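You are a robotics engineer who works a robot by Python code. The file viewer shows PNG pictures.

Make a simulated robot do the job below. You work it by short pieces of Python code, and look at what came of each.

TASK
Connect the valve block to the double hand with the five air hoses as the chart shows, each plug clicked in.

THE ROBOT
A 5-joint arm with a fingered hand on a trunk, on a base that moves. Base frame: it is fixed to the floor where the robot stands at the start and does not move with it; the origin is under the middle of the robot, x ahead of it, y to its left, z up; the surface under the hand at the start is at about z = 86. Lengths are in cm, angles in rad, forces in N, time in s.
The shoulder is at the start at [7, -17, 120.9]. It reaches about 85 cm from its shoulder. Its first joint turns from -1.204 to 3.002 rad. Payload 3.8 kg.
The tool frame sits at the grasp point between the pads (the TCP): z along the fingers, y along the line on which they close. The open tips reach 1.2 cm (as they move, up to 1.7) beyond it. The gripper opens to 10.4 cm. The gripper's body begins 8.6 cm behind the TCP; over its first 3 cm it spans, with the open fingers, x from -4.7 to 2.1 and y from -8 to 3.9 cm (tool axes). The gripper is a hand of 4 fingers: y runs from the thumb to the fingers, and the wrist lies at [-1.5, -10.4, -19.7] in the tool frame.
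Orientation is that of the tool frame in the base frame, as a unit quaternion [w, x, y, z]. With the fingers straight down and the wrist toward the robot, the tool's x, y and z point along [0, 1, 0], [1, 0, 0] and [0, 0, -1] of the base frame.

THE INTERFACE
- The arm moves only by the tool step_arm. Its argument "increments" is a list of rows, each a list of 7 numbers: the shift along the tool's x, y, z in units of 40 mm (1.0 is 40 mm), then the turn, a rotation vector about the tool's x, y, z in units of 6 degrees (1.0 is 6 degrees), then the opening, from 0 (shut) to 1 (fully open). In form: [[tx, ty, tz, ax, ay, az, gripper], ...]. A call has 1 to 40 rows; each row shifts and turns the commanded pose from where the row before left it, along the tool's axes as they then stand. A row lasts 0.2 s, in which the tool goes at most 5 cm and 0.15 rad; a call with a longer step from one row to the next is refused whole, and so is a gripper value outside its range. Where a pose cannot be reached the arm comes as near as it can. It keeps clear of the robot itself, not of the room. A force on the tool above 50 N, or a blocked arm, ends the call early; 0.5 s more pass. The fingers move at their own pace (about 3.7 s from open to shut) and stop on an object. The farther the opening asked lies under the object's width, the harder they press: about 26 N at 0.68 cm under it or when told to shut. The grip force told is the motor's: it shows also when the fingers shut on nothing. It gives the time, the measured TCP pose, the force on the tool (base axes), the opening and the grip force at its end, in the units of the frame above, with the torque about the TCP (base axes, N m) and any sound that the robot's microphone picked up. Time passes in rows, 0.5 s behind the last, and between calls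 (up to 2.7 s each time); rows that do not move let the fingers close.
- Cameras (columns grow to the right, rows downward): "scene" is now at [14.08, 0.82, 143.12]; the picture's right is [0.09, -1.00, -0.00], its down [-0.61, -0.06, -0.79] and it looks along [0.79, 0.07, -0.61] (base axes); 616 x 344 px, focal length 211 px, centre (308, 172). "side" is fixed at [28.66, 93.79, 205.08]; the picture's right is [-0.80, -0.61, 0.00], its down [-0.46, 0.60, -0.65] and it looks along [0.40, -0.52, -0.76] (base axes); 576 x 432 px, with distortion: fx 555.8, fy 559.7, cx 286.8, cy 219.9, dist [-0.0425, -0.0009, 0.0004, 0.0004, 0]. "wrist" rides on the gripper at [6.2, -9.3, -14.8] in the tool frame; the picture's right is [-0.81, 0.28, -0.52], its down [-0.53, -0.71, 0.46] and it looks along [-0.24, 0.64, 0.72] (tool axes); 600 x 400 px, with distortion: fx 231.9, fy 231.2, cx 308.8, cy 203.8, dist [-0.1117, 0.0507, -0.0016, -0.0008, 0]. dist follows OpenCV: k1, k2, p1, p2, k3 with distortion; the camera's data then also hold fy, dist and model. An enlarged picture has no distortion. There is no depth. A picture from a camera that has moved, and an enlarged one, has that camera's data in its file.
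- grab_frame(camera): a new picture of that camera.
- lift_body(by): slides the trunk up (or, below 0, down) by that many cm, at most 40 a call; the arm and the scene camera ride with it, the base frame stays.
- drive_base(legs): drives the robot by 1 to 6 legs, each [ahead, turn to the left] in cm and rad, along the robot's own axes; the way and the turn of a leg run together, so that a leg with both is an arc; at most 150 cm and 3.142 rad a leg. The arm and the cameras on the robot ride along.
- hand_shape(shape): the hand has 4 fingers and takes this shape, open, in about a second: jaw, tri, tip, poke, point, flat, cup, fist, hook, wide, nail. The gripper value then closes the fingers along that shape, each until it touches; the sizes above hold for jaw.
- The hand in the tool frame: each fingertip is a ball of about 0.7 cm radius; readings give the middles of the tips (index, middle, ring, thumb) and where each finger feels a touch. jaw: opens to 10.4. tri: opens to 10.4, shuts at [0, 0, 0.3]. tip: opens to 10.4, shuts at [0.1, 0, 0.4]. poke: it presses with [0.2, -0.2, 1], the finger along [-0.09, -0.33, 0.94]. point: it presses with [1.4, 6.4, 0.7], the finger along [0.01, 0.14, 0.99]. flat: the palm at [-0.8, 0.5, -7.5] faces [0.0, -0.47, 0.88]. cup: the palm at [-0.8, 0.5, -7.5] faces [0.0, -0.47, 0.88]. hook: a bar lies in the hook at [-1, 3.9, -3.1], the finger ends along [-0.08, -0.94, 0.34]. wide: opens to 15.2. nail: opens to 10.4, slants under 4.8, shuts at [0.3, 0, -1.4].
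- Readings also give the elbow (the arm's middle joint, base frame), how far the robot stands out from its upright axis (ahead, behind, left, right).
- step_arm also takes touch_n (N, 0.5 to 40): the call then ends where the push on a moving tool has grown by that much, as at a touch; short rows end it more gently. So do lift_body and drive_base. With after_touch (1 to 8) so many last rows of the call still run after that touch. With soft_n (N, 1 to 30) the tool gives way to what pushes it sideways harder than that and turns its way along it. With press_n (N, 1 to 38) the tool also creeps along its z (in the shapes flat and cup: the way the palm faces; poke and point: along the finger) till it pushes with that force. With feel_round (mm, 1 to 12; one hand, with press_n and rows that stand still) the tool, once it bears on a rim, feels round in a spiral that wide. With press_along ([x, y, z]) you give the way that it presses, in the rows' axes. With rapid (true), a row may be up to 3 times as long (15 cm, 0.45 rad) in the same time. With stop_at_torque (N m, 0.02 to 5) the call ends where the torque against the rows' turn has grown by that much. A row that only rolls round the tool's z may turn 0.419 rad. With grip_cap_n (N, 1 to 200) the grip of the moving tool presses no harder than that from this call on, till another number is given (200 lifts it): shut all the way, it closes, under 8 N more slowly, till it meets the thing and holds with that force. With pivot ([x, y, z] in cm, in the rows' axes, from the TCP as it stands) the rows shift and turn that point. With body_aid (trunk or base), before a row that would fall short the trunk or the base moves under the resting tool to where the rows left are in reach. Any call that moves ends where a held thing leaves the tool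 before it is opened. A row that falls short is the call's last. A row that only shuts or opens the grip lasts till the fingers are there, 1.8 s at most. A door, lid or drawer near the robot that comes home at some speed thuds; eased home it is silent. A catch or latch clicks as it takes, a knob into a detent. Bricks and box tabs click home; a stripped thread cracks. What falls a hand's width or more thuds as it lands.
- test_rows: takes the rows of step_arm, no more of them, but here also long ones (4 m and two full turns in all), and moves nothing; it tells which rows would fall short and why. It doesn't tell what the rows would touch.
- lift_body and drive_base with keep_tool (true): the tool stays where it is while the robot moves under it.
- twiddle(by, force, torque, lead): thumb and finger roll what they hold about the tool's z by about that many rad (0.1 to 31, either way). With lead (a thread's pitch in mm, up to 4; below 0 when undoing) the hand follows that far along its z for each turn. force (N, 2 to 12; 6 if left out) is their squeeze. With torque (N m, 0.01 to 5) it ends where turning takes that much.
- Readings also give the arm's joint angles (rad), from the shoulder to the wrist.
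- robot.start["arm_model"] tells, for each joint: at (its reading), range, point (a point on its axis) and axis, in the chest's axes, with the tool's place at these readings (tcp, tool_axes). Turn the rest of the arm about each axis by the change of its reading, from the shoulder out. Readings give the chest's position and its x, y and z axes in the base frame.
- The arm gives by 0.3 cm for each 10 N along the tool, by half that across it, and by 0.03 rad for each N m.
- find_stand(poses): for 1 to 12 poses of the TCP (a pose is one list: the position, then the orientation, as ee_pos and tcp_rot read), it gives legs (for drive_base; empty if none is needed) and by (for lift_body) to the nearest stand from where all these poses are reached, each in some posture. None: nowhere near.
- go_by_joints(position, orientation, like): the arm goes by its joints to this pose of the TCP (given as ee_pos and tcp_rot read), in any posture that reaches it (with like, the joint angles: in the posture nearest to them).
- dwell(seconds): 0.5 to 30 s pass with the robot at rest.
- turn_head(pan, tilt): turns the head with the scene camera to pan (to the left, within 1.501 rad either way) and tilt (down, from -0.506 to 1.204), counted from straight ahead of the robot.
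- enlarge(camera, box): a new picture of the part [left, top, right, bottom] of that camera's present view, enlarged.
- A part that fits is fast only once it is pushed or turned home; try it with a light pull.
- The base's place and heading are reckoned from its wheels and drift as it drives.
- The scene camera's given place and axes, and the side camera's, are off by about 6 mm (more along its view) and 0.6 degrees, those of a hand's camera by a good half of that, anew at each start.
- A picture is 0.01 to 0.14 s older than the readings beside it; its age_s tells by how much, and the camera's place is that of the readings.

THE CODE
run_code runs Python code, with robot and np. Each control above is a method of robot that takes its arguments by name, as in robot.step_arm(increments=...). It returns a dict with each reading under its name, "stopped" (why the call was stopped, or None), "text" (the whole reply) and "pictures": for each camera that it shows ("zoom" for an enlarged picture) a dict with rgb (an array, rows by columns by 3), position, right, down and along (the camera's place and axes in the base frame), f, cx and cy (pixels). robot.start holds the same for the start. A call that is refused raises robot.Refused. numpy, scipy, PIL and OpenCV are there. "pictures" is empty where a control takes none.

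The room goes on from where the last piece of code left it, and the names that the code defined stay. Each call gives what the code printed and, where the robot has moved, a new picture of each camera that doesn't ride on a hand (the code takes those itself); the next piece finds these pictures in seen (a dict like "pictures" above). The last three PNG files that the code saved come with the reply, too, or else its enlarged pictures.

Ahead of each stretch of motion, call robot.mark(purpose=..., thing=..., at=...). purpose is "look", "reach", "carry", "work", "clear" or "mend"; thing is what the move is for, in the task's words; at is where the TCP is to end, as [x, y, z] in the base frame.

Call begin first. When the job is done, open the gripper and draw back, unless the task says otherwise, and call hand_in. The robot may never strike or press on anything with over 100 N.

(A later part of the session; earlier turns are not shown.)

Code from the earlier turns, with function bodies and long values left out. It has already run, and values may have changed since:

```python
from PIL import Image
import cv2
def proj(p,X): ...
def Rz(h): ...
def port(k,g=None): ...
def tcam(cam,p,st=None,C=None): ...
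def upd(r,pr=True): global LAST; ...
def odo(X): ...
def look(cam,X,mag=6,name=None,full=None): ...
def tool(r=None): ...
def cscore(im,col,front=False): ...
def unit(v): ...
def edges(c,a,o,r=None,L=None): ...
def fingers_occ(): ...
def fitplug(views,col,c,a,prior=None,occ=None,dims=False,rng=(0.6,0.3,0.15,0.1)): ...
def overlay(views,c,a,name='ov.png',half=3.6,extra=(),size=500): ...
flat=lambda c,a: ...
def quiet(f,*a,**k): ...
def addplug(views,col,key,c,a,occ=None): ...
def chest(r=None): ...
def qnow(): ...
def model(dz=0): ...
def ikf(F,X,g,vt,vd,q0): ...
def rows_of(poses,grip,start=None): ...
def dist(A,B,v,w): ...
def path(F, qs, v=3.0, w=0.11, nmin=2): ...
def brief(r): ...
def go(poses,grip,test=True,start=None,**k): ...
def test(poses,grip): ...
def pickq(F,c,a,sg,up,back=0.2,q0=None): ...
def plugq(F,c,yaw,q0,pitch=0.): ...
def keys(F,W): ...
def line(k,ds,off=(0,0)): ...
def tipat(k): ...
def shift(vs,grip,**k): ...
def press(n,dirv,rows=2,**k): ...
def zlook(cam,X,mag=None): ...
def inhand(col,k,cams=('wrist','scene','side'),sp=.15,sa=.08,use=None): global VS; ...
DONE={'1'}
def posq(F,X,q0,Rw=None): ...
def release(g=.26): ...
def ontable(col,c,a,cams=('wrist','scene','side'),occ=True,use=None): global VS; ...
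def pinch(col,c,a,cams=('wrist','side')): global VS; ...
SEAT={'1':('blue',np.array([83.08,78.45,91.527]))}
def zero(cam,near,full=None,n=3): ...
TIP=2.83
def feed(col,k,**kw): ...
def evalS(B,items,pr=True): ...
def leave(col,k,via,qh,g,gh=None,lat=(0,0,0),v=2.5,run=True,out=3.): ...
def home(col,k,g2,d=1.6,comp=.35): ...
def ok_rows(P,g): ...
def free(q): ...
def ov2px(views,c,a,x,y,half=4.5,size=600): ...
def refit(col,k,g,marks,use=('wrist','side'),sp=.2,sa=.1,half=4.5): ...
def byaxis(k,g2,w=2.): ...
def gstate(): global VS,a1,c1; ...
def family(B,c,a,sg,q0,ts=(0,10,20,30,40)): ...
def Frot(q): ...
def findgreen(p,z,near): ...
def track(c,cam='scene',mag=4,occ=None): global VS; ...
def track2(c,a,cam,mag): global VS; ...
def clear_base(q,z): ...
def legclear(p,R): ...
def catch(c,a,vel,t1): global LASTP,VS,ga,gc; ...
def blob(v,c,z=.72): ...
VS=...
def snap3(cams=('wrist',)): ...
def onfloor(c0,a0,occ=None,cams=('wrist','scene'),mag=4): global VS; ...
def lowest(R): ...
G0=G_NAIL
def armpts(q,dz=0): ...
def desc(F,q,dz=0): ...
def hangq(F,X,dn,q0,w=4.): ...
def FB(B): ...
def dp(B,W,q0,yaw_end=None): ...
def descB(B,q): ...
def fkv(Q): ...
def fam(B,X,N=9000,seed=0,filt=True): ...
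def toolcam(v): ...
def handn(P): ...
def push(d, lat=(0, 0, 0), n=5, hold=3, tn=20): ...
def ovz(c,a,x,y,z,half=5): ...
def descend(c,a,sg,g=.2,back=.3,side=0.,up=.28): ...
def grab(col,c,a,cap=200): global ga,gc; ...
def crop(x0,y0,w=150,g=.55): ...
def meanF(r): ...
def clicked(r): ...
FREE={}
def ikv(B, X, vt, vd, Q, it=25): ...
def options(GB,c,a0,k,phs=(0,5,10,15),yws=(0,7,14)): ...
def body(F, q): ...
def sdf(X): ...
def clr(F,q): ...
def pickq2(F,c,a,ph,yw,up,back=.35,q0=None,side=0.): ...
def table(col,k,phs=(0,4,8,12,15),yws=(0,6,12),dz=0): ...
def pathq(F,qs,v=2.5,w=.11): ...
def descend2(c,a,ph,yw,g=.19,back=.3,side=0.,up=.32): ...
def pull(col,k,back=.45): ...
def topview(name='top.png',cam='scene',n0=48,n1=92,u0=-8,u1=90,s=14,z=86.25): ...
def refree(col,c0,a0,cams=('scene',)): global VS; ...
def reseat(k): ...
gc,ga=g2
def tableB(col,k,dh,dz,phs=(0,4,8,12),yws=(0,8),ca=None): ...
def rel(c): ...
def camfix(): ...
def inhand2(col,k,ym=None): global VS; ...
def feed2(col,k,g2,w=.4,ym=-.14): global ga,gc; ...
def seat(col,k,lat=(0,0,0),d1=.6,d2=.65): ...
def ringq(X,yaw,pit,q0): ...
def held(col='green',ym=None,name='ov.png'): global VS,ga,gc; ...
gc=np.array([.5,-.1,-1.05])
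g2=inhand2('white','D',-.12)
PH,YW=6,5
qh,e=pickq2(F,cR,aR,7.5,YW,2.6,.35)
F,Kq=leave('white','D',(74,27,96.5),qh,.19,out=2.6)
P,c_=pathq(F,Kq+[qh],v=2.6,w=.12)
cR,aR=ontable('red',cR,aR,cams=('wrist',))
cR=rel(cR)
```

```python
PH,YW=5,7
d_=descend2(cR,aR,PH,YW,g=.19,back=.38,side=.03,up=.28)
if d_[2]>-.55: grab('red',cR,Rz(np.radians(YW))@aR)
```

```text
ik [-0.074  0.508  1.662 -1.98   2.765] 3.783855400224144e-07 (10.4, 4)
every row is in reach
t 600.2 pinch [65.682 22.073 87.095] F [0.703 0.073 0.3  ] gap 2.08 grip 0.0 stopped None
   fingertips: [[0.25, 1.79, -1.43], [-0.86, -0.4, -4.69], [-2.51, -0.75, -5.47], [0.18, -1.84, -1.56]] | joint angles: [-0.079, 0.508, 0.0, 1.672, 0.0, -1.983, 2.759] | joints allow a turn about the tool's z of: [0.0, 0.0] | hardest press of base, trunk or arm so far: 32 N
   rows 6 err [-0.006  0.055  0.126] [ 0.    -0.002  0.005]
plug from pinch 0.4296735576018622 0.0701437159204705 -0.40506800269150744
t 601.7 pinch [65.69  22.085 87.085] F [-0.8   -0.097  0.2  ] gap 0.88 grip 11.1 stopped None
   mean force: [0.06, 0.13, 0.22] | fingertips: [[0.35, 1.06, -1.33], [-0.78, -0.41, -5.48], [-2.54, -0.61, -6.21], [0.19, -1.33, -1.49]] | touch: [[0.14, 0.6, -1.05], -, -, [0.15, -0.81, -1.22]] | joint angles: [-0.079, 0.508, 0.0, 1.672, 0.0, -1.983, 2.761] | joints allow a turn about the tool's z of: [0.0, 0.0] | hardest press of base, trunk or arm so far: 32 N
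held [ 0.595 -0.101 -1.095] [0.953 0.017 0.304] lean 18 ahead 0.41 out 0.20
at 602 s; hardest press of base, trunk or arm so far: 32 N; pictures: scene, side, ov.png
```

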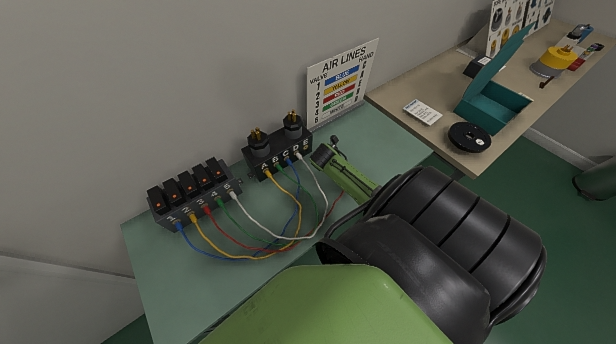

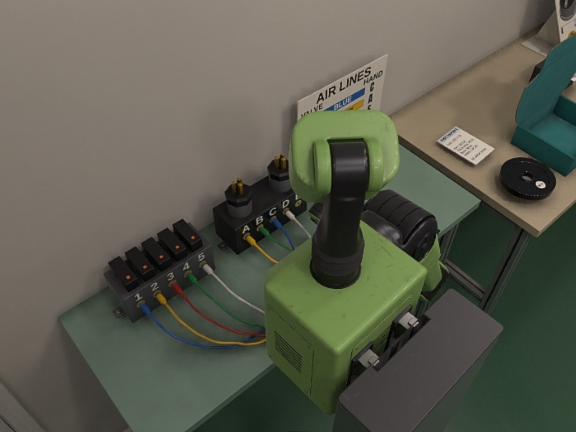

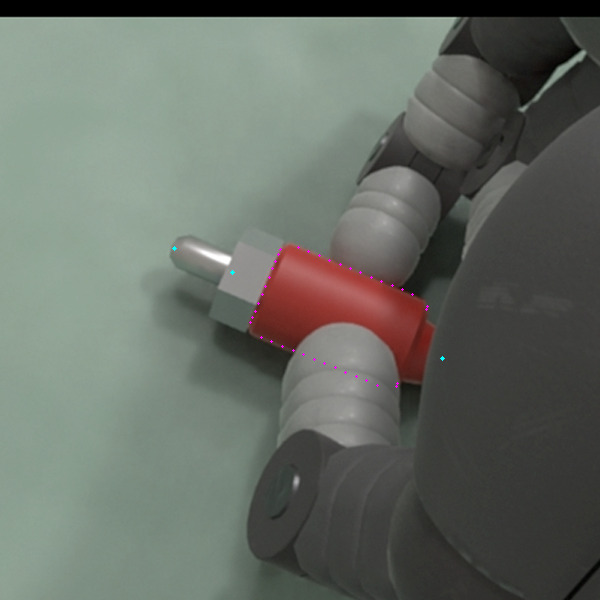

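```python
robot.mark(purpose='carry',thing='red air hose plug to hand port E',at=odo(port('E')-[4.3,0,0]))
F=model();p,R=tool()
Ks=[posq(F,p+R@G0+[0,0,2.2],qnow())]+keys(F,[((70.5,23,93),-38),((77,26.3,93.5),-10),(port('E')-[TIP+1.3,0,0],0)])
P,c_=pathq(F,Ks,v=1.7,w=.09);print(c_,len(P));assert c_>1.5 and ok_rows(P,0.)
r=go(P,0.);g2=inhand2('red','E',-.12)
print(g2)
```

```text
[-0.09   0.584  1.902 -1.97   2.395] roll 7
[-0.041  0.553  1.896 -1.72   1.968] roll 9
[ 0.034  0.481  1.774 -1.572  1.778] roll 11
rows 17 min clearance (3.7, 11) lowest 87.8
3.7 17
every row is in reach
t 605.6 pinch [80.416 28.559 91.763] F [-1.213  1.14   0.   ] gap 0.82 grip 16.0 stopped None
   fingertips: [[0.56, 1.07, -1.33], [-0.88, -0.32, -5.87], [-2.45, -0.37, -6.59], [0.3, -1.29, -1.54]] | touch: [[0.79, 0.58, -0.91], -, -, [0.46, -0.83, -1.11]] | joint angles: [0.035, 0.483, 0.0, 1.773, 0.0, -1.569, 1.785] | joints allow a turn about the tool's z of: [0.0, 0.0] | hardest press of base, trunk or arm so far: 32 N
   rows 17 err [0.04  0.137 0.042] [-0.004 -0.007 -0.004]
held [ 0.743 -0.106 -0.999] [ 0.992 -0.06   0.107] lean 6 ahead 0.36 out 0.40
camfix [-0.048  0.039 -0.013] +- [0.048 0.048 0.138] [('C', [-0.09, 0.03, -0.0]), ('D', [-0.02, 0.05, -0.01])]
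tool by cam - reading [-0.096 -0.122  0.004] 
 c [80.975 28.549 91.525] a [0.976 0.033 0.218] tip-port [-1.265  0.128  0.621]
(array([ 0.658,  0.013, -1.056]), array([ 0.992, -0.06 ,  0.107]))
at 606 s; hardest press of base, trunk or arm so far: 32 N; pictures: scene, side, ov.png
```

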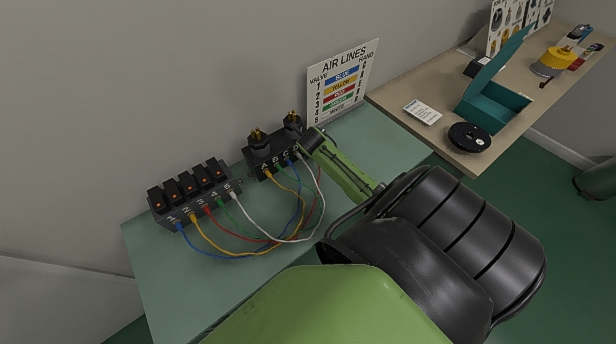

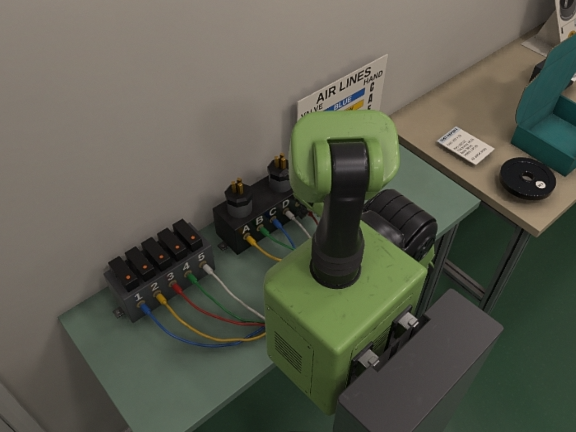

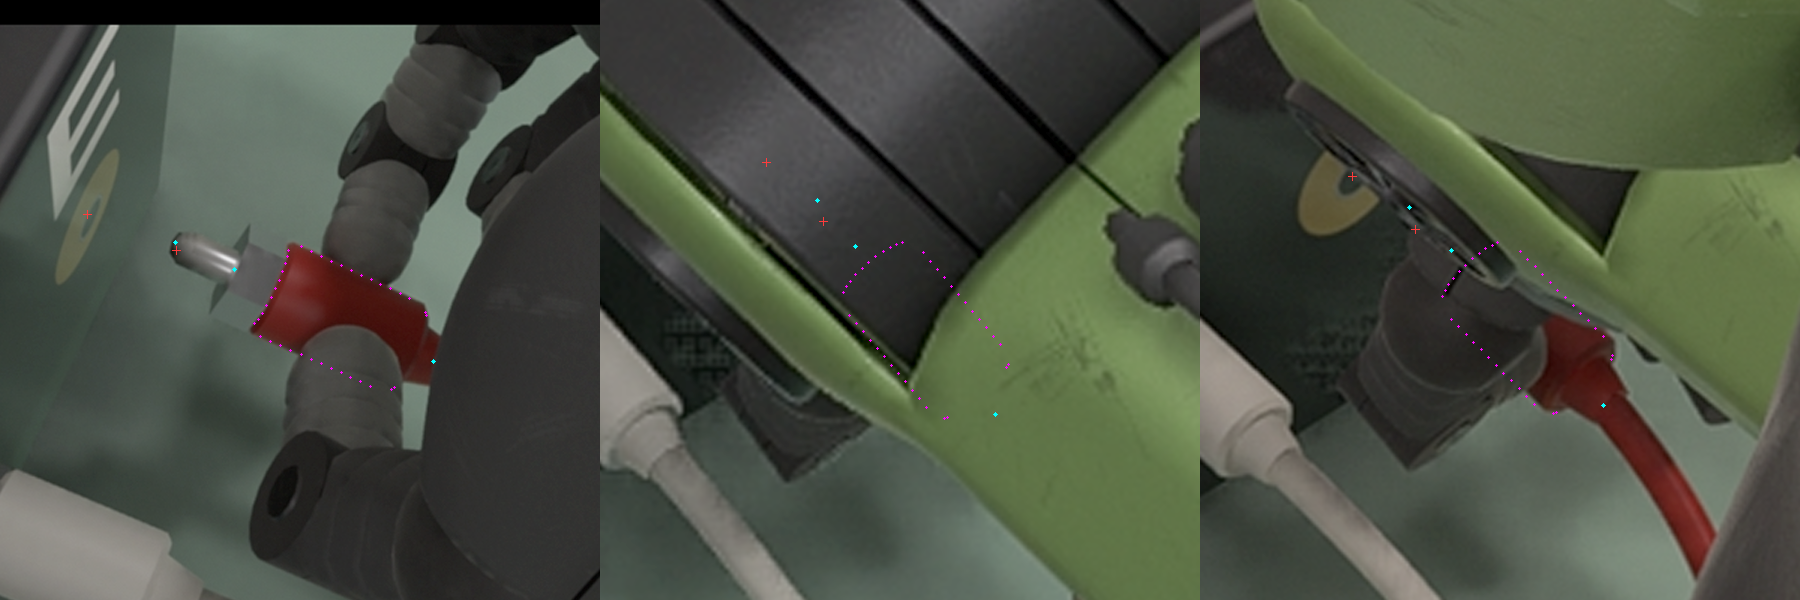

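```python
import inspect
g2=feed2('red','E',g2,w=.6,ym=-.12)
```

```text
(1.0, 10)
t 608.2 pinch [82.063 28.424 91.639] F [-2.013 -0.194 -1.4  ] gap 0.82 grip 25.3 stopped stopped in row 10: the force on the tool changed by as much as was asked; the commanded pose now lies on the row's line, as far along as the tool got
   fingertips: [[0.31, 1.08, -1.41], [-0.88, -0.32, -5.87], [-2.45, -0.37, -6.59], [0.36, -1.22, -1.51]] | touch: [[0.27, 0.58, -0.89], -, -, [0.24, -0.79, -1.12]] | joint angles: [0.175, 0.445, 0.0, 1.634, 0.0, -1.684, 1.681] | joints allow a turn about the tool's z of: [0.175, 0.0] | hardest press of base, trunk or arm so far: 32 N | stopped in row 10: the force on the tool changed by as much as was asked; the commanded pose now lies on the row's line, as far along as the tool got
   rows 11 err [-0.45  -0.078  0.037] [-0.002  0.003  0.   ]
tip by arm [ 0.404 -0.074  0.029]
held [ 0.624 -0.11  -1.09 ] [0.981 0.101 0.165] lean 9 ahead 0.34 out 0.32
camfix [-0.207  0.029  0.001] +- [0.05  0.048 0.136] [('C', [-0.01, 0.02, 0.01]), ('D', [-0.44, 0.04, 0.05])]
tool by cam - reading [-0.502  0.018 -0.194] 
 c [82.051 28.545 91.185] a [ 0.992 -0.131 -0.011] tip-port [-0.143 -0.34  -0.365]
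at 610 s; hardest press of base, trunk or arm so far: 32 N; pictures: scene, side, ov.png
```

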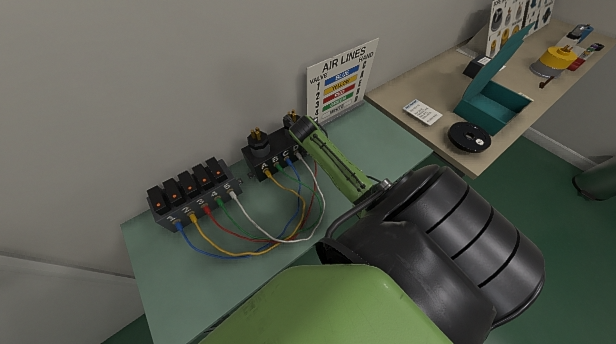

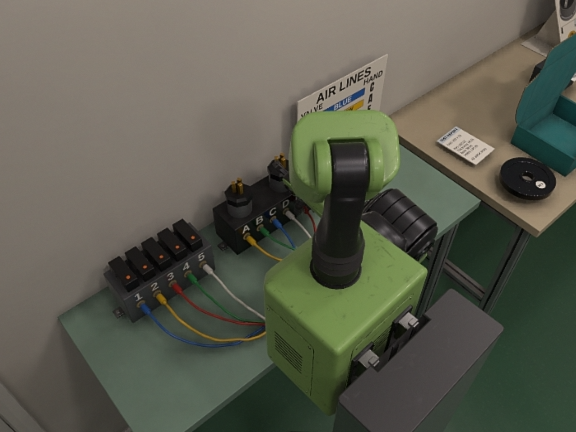

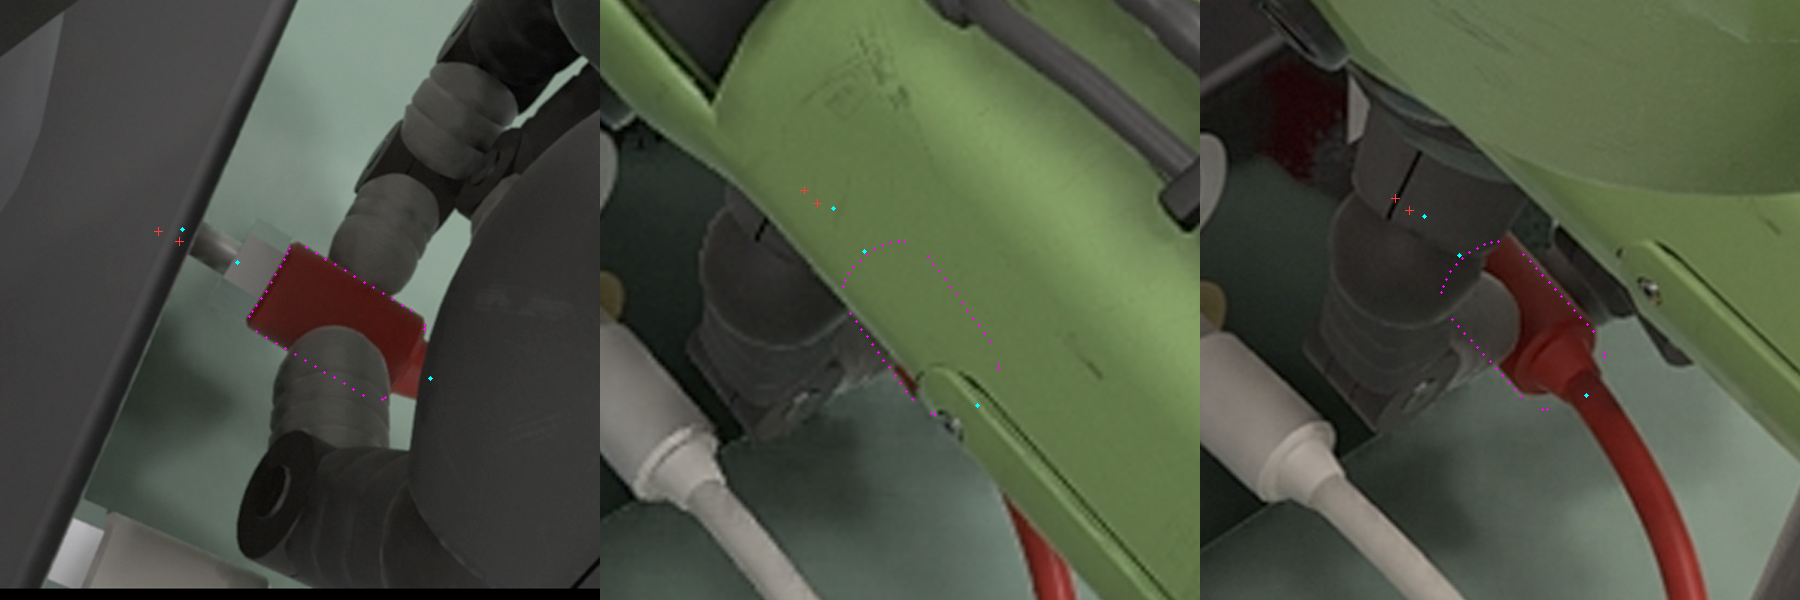

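```python
ims=[]
for cam,X,mag in (('wrist',port('E')+[-1.5,1.5,0],3.0),('side',port('E')+[-1.5,1.5,0],6)):
    v=quiet(zlook,cam,X,mag) if cam!='wrist' else look(cam,X,mag)
    t=tcam(cam,v);k=t['f']/((X-t['position'])@t['along']);u0=proj(t,X);size=900;half=6.5;s=size/(2*half*k)
    Mx=np.array([[s,0,size/2-s*(u0[0]-.5)],[0,s,size/2-s*(u0[1]-.5)]]);im=cv2.warpAffine(np.asarray(v['rgb']).astype('uint8'),Mx,(size,size),flags=cv2.INTER_CUBIC)
    im=(255*(im/255.)**.65).astype('uint8')
    f=lambda X:tuple(map(int,((proj(t,X)-u0)*s+size/2).round()))
    for kk in 'DE':
        for d in (0,-1,-2,-3,-4): cv2.drawMarker(im,f(port(kk)+[d,0,0]),(255,255,0) if d else (255,0,0),cv2.MARKER_CROSS,8)
    ims.append(im);print(cam,t['position'])
Image.fromarray(np.hstack(ims)).save('ov.png')
```

```text
wrist [ 85.617  34.373 107.357]
side [  7.669  97.892 204.824]
at 611 s; hardest press of base, trunk or arm so far: 32 N; pictures: ov.png
```

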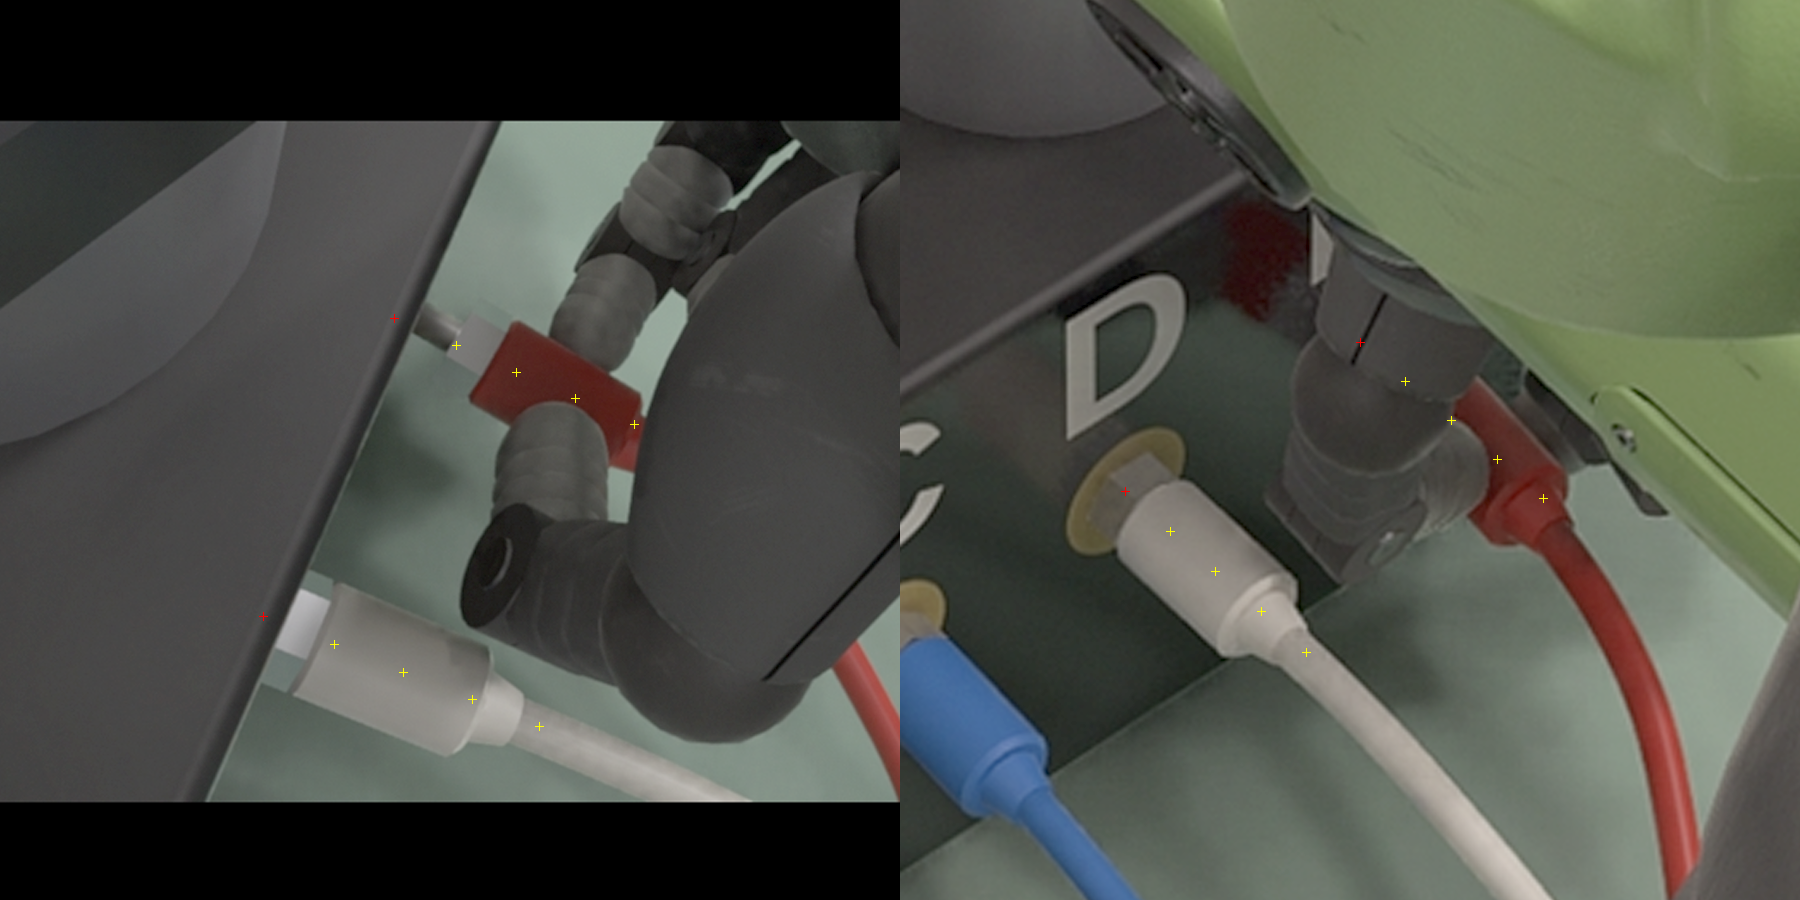

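```python
r=upd(robot.dwell(seconds=.6),False);brief(r);print(meanF(r))
p,R=tool();print('reading',p,R[0],R[2])
for ym in (-.12,-.06):
    held('red',ym,name=None);pc,Rc=toolcam(VS[0]);print('cam',pc,'c',pc+Rc@gc,'a',Rc@ga,'tip',pc+Rc@(gc+ga*2.7)-port('E'),'| by reading',p+R@(gc+ga*2.7)-port('E'))
```

```text
t 611.7 pinch [82.063 28.392 91.679] F [-4.026 -0.8   -1.5  ] gap 0.82 grip 26.0 stopped None
   mean force: [-2.64, 0.46, -0.84] | fingertips: [[0.31, 1.08, -1.41], [-0.88, -0.32, -5.87], [-2.45, -0.37, -6.59], [0.29, -1.3, -1.49]] | touch: [[0.2, 0.58, -0.88], -, -, [0.2, -0.84, -1.2]] | joint angles: [0.176, 0.445, 0.0, 1.634, 0.0, -1.686, 1.679] | hardest press of base, trunk or arm so far: 32 N
[-2.673 -0.194 -0.84 ]
reading [82.133 28.655 90.24 ] [ 0.982 -0.031  0.185] [ 0.174 -0.214 -0.961]
held [ 0.618 -0.111 -1.089] [0.98  0.095 0.178] lean 10 ahead 0.38 out 0.30
cam [81.839 28.661 90.066] c [82.251 28.503 91.244] a [ 0.992 -0.122 -0.023] tip [-0.069 -0.343 -0.336] | by reading [ 0.221 -0.354 -0.156]
held [ 0.588 -0.052 -0.995] [0.98  0.092 0.175] lean 10 ahead 0.37 out 0.40
cam [81.84  28.661 90.068] c [82.238 28.467 91.137] a [ 0.993 -0.12  -0.019] tip [-0.082 -0.373 -0.434] | by reading [ 0.208 -0.384 -0.255]
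at 612 s; hardest press of base, trunk or arm so far: 32 N; pictures: scene, side, 2189_zoom.png, 2191_zoom.png
```

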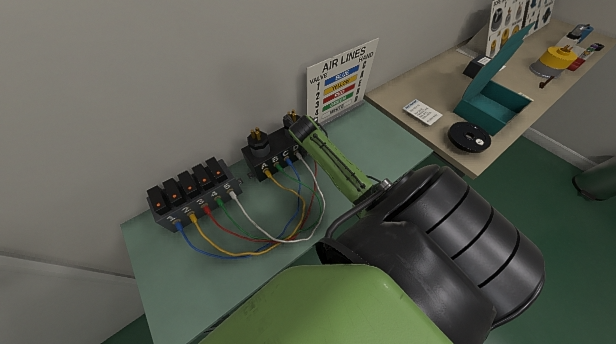

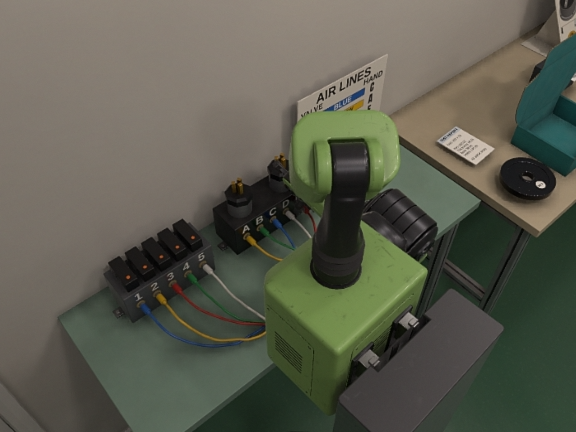

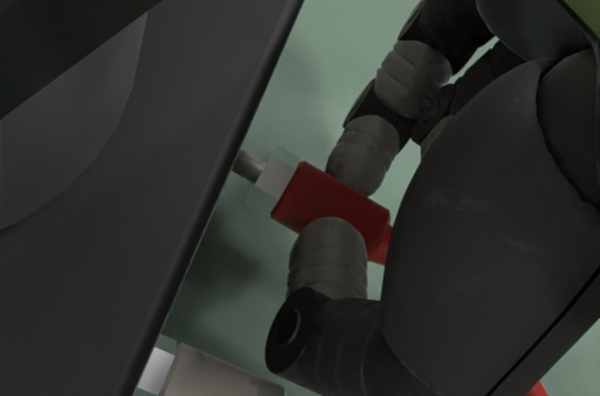

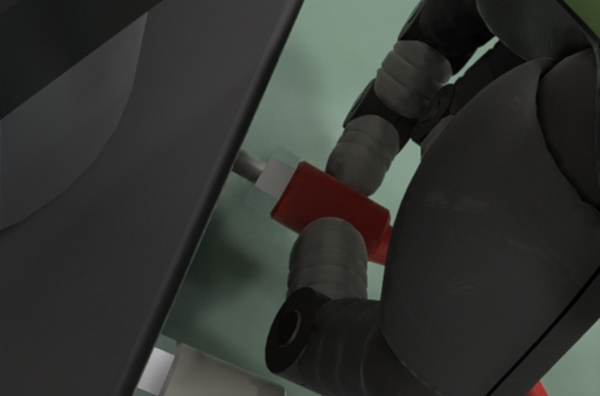

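```python
robot.mark(purpose='mend',thing='red air hose plug: ease off the rim of hand port E',at=odo(tool()[0]+[-.9,.15,.15]))
F=model();p,R=tool();c=p+R@gc;a=R@ga;q=qnow();P=[]
for d in ([-.3,0,0],[-.6,.05,.05],[-.9,.15,.15]):
    q,_=ikf(F,c+np.array(d),gc,ga,a,q);P.append(F(q))
go(P,0.);g2=inhand2('red','E',-.11)
p,R=tool();pc,Rc=toolcam(look('wrist',p,3));print('cam tip',pc+Rc@(gc+ga*2.7)-port('E'),'| by reading',p+R@(gc+ga*2.7)-port('E'))
```

```text
t 613.5 pinch [81.119 28.627 91.77 ] F [0.509 0.024 0.   ] gap 0.82 grip 26.4 stopped None
   fingertips: [[0.31, 1.08, -1.41], [-0.88, -0.32, -5.87], [-2.45, -0.37, -6.59], [0.29, -1.3, -1.49]] | touch: [[0.19, 0.6, -1.01], -, -, [0.2, -0.79, -1.14]] | joint angles: [0.15, 0.449, 0.0, 1.672, 0.0, -1.702, 1.689] | joints allow a turn about the tool's z of: [0.175, 0.0] | hardest press of base, trunk or arm so far: 32 N
   rows 3 err [-0.043  0.085 -0.059] [ 0.002 -0.001 -0.   ]
held [ 0.623 -0.1   -1.067] [0.982 0.083 0.167] lean 10 ahead 0.38 out 0.32
camfix [ 0.076  0.033 -0.017] +- [0.049 0.048 0.137] [('C', [0.05, 0.03, -0.0]), ('D', [0.12, 0.04, -0.02])]
tool by cam - reading [-0.069 -0.036 -0.081] 
 c [81.543 28.689 91.404] a [ 0.994 -0.113 -0.01 ] tip-port [-0.646 -0.145 -0.145]
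cam tip [-0.85  -0.163 -0.127] | by reading [-0.711 -0.104 -0.052]
at 614 s; hardest press of base, trunk or arm so far: 32 N; pictures: scene, side, ov.png
```

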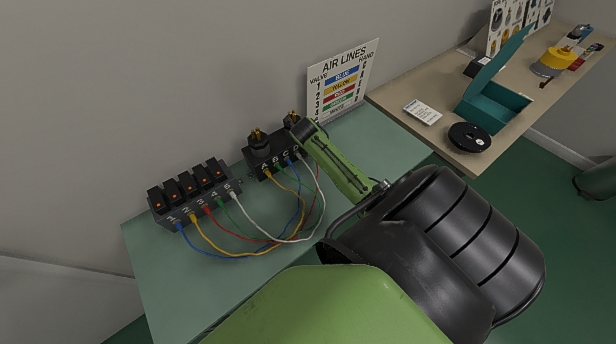

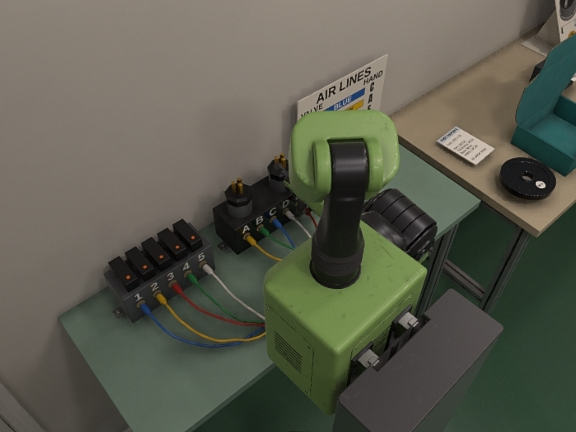

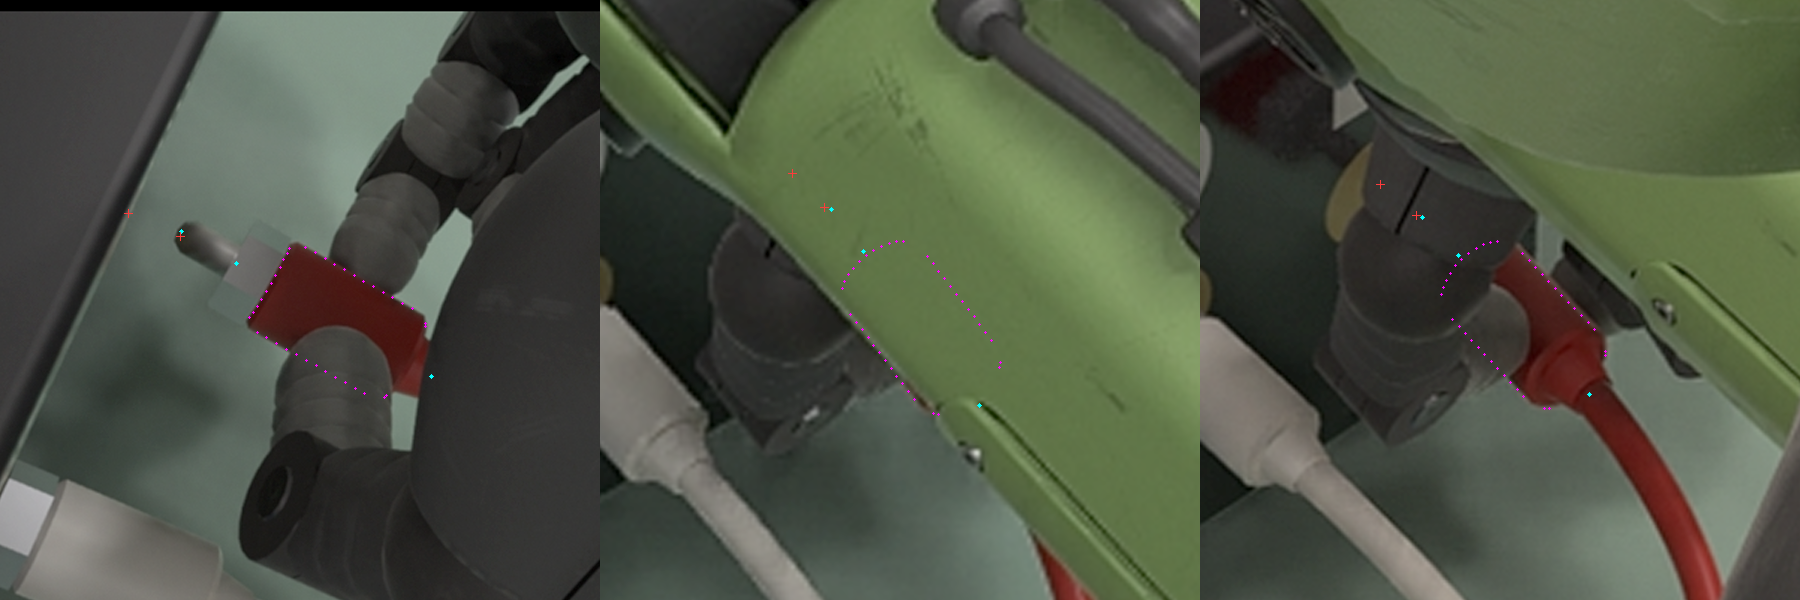

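```python
p,R=tool();tip=g2[0]+g2[1]*2.6+R.T@np.array([0,.04,0.]);ga=unit(.75*g2[1]+.25*R[0]);gc=tip-ga*2.6
F=model();q_=plugq(F,port('E')-[1.5,0,0],0,qnow());c_=clr(F,q_);print(c_,q_);assert c_[0]>.2
robot.mark(purpose='work',thing='push red air hose plug into hand port E',at=odo(port('E')-[2,0,0]))
go(line('E',[-.6,-.42,-.27,-.13,0,.12,.25,.4,.55,.7,.85]),0.,touch_n=4);print('tip by arm',tipat('E'));g2=inhand2('red','E',-.11)
p,R=tool();pc,Rc=toolcam(look('wrist',p,3));print('cam tip',pc+Rc@(gc+ga*2.7)-port('E'),'| by reading',p+R@(gc+ga*2.7)-port('E'))
```

```text
(0.8, 11) [ 0.191  0.445  1.618 -1.642  1.598]
t 616.2 pinch [82.056 28.494 91.894] F [-0.655  0.97   0.9  ] gap 0.81 grip 26.4 stopped stopped in row 10: the force on the tool changed by as much as was asked; the commanded pose now lies on the row's line, as far along as the tool got
   fingertips: [[0.31, 1.08, -1.41], [-0.88, -0.32, -5.87], [-2.45, -0.37, -6.59], [0.19, -1.32, -1.43]] | touch: [[0.03, 0.61, -0.91], -, -, [0.23, -0.76, -1.06]] | joint angles: [0.159, 0.452, 0.0, 1.658, 0.0, -1.651, 1.614] | joints allow a turn about the tool's z of: [0.524, 0.0] | hardest press of base, trunk or arm so far: 32 N | stopped in row 10: the force on the tool changed by as much as was asked; the commanded pose now lies on the row's line, as far along as the tool got
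   rows 11 err [-0.551  0.032  0.003] [-0.005  0.001 -0.001]
tip by arm [ 0.3    0.033 -0.001]
held [ 0.553 -0.098 -1.04 ] [0.979 0.076 0.187] lean 11 ahead 0.37 out 0.32
camfix [ 0.03  -0.027 -0.008] +- [0.066 0.067 0.147] [('C', [0.04, -0.03, -0.01])]
tool by cam - reading [-0.047 -0.063 -0.048] 
 c [82.422 28.567 91.525] a [ 1.    -0.019 -0.017] tip-port [ 0.252 -0.001 -0.041]
cam tip [ 0.092  0.029 -0.031] | by reading [0.17  0.056 0.003]
at 616 s; hardest press of base, trunk or arm so far: 32 N; pictures: scene, side, ov.png
```

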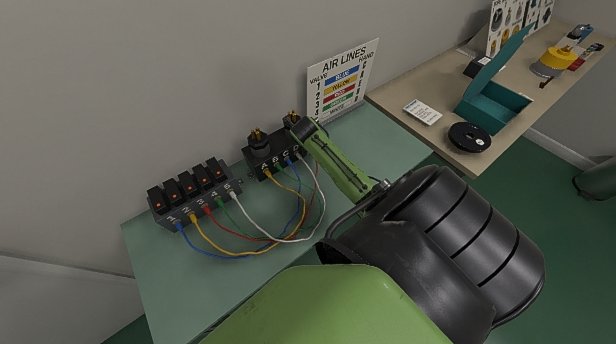

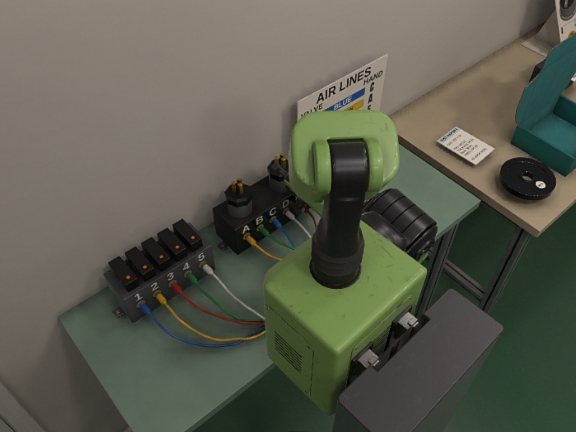

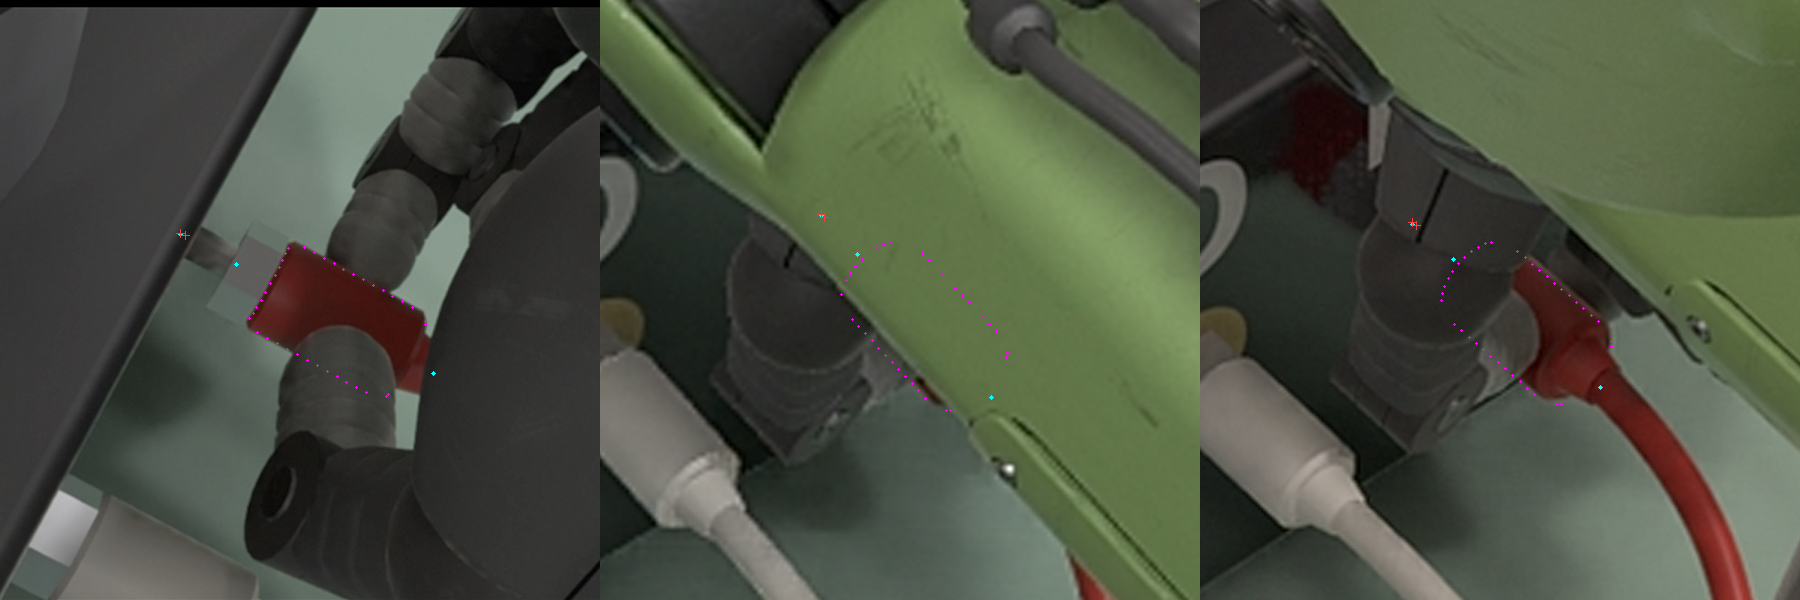

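```python
ok=seat('red','E',(0,0,0),d1=.65,d2=.7);print(ok);g2=inhand2('red','E',-.11)
```

```text
t 617.8 pinch [82.421 28.236 91.723] F [-7.543  0.073 -0.2  ] gap 0.8 grip 25.9 stopped None
   mean force: [-6.96, 2.51, -0.25] | fingertips: [[0.3, 1.09, -1.33], [-0.88, -0.32, -5.87], [-2.45, -0.37, -6.59], [0.12, -1.26, -1.46]] | touch: [[-0.04, 0.65, -0.87], -, -, [0.13, -0.84, -1.1]] | joint angles: [0.175, 0.449, 0.0, 1.634, 0.0, -1.648, 1.607] | joints allow a turn about the tool's z of: [0.524, 0.0] | hardest press of base, trunk or arm so far: 32 N
   rows 7 err [-0.289 -0.256 -0.171] [ 0.     0.003 -0.001]
   meanF table [-7.361  0.748 -0.25 ] tool [-7.277 -1.049 -0.867]
t 619.5 pinch [83.016 28.276 91.751] F [-10.381  -2.182  -0.4  ] gap 0.81 grip 25.7 stopped None
   mean force: [-10.67, 1.18, -1.45] | fingertips: [[0.45, 1.08, -1.28], [-0.88, -0.32, -5.87], [-2.45, -0.37, -6.59], [0.03, -1.33, -1.58]] | touch: [[0.18, 0.63, -1.06], -, -, [-0.22, -0.83, -1.18]] | joint angles: [0.195, 0.443, 0.0, 1.609, 0.0, -1.639, 1.597] | joints allow a turn about the tool's z of: [0.524, 0.0] | heard: snap | hardest press of base, trunk or arm so far: 32 N
   rows 7 err [-0.104  0.028  0.033] [-0.002 -0.002  0.002]
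   meanF table [-10.638  -1.442  -1.45 ] tool [-10.746   1.148  -0.743]
t 621.0 pinch [82.746 28.502 91.783] F [ 5.554 -0.364 -2.   ] gap 0.78 grip 25.8 stopped None
   mean force: [1.58, -1.38, -1.87] | fingertips: [[0.39, 1.01, -1.37], [-0.88, -0.32, -5.87], [-2.45, -0.37, -6.59], [0.3, -1.31, -1.56]] | touch: [[0.5, 0.68, -1.1], -, -, [0.19, -0.87, -1.2]] | joint angles: [0.176, 0.447, 0.0, 1.637, 0.0, -1.649, 1.606] | joints allow a turn about the tool's z of: [0.524, 0.0] | hardest press of base, trunk or arm so far: 32 N
   pull [ 1.867 -0.956 -1.87 ]
True
held [ 0.579 -0.099 -1.099] [0.98  0.097 0.171] lean 10 ahead 0.30 out 0.32
camfix [-0.162 -0.05   0.014] +- [0.051 0.048 0.136] [('C', [0.0, -0.05, -0.01]), ('D', [-0.36, -0.06, 0.06])]
tool by cam - reading [-0.355  0.003 -0.123] 
 c [82.823 28.63  91.399] a [ 0.999 -0.044 -0.01 ] tip-port [ 0.65  -0.011 -0.15 ]
at 621 s; hardest press of base, trunk or arm so far: 32 N; pictures: scene, side, ov.png
```

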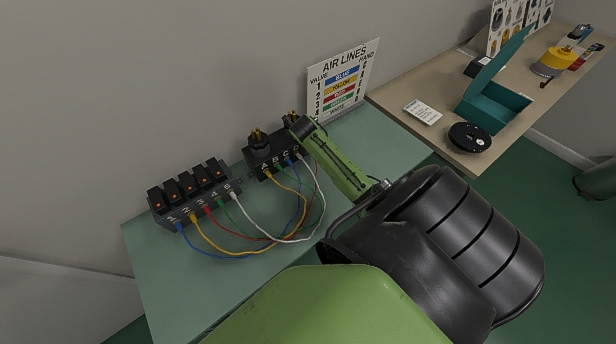

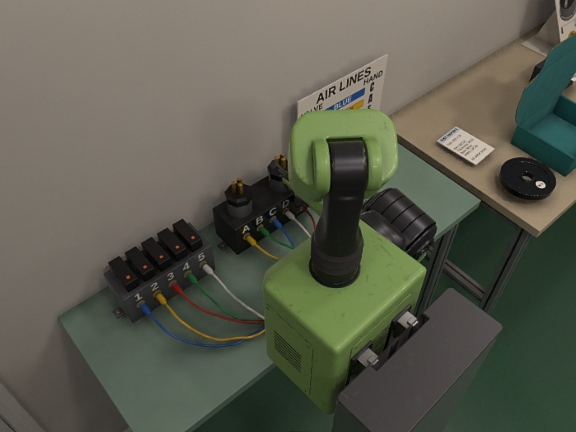

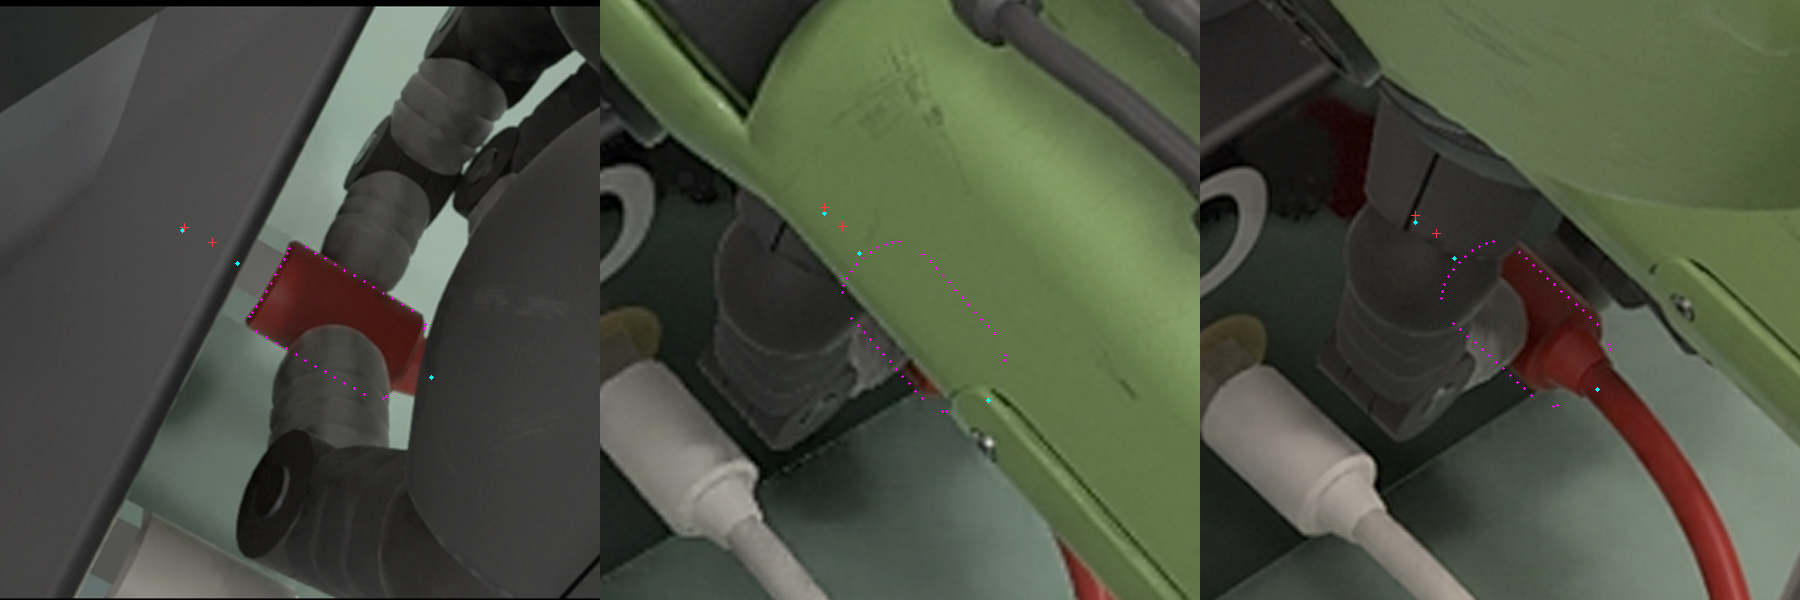

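```python
DONE.add('E');SEAT['E']=('red',np.array([83.1,port('E')[1],91.5]))
F=model();p,R=tool();X=p+R@G0
q1=posq(F,X-2.6*R[:,2]+[-.3,-.3,0],qnow());q2=posq(F,np.array([77,26,99.]),q1);q3=posq(F,np.array([68,17,105.]),q2)
for q in (q1,q2,q3): print(q,F(q)[0],F(q)[1][:,2],clr(F,q))
P,c_=pathq(F,[q1,q2,q3]); print(ok_rows(P,.19))
print(np.array([pp+RR@G0 for pp,RR in P]))
```

```text
[ 0.169  0.483  1.716 -1.729  1.609] [82.054 27.868 92.835] [ 0.169  0.171 -0.971] (2.0, 11)
[ 0.058  0.596  1.97  -1.912  1.67 ] [77.045 26.054 97.528] [ 0.159  0.058 -0.986] (7.8, 10)
[-0.287  0.997  2.195 -2.007  1.973] [ 68.054  16.571 103.56 ] [ 0.135 -0.315 -0.939] (15.0, 4)
rows 12 min clearance (1.3, 11) lowest 92.2
every row is in reach
True
[[ 82.597  28.252  92.546]
 [ 82.119  27.762  94.023]
 [ 80.782  27.158  95.951]
 [ 78.971  26.685  97.515]
 [ 77.087  26.056  98.933]
 [ 75.34   25.065 100.287]
 [ 73.688  23.818 101.518]
 [ 72.137  22.361 102.608]
 [ 70.684  20.733 103.546]
 [ 69.326  18.961 104.323]
 [ 68.471  17.713 104.75 ]
 [ 68.058  17.072 104.936]]
at 621 s; hardest press of base, trunk or arm so far: 32 N; pictures: scene, side
```

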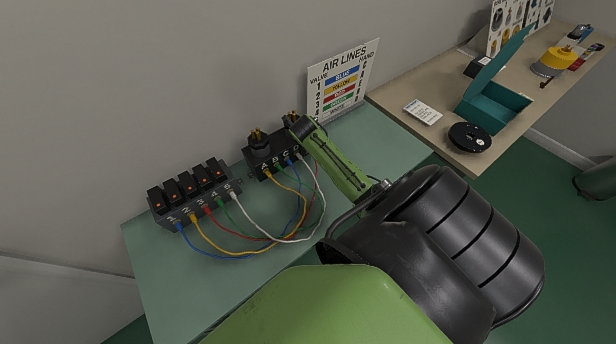

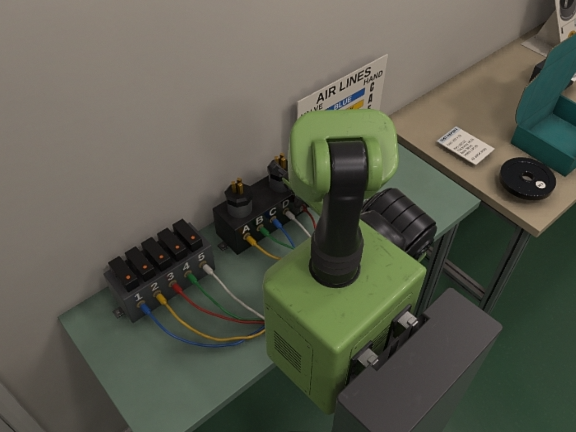

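```python
robot.mark(purpose='clear',thing='red air hose plug in hand port E',at=odo(np.array([70,19.5,102.6])))
release(.19)
F=model();p,R=tool();X=p+R@G0
q1=posq(F,X-2.6*R[:,2]+[-.3,-.1,0],qnow());q2=posq(F,np.array([77,26,99.]),q1);q3=posq(F,np.array([70,20,104.]),q2)
P,c_=pathq(F,[q1,q2,q3],v=2.2);g=np.r_[[.19]*3,np.linspace(.25,1,len(P)-3)]
assert c_>.5 and ok_rows(P,.19)
r=go(P,g)
```

```text
t 623.2 pinch [82.688 28.526 91.772] F [0.049 0.218 0.   ] gap 1.93 grip 0.1 stopped None
   mean force: [0.83, -0.12, -0.48] | fingertips: [[0.28, 1.67, -1.31], [-0.79, -0.38, -4.82], [-2.47, -0.55, -5.71], [0.3, -1.73, -1.51]] | joint angles: [0.178, 0.445, 0.0, 1.632, 0.0, -1.648, 1.606] | joints allow a turn about the tool's z of: [0.524, 0.0] | hardest press of base, trunk or arm so far: 32 N
rows 12 min clearance (1.3, 11) lowest 92.0
every row is in reach
t 626.2 pinch [ 69.948  19.934 103.813] F [ 0.048 -0.194 -0.5  ] gap 9.41 grip 0.1 stopped None
   fingertips: [[0.09, 5.48, 0.28], [-0.79, -0.38, -4.82], [-2.52, -0.66, -5.51], [-0.01, -5.95, 0.06]] | joint angles: [-0.188, 0.881, 0.0, 2.185, 0.0, -1.998, 1.88] | joints allow a turn about the tool's z of: [0.0, 0.0] | hardest press of base, trunk or arm so far: 32 N
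   rows 12 err [-0.081 -0.115 -0.146] [-0.    -0.006 -0.001]
at 626 s; hardest press of base, trunk or arm so far: 32 N; pictures: scene, side
```

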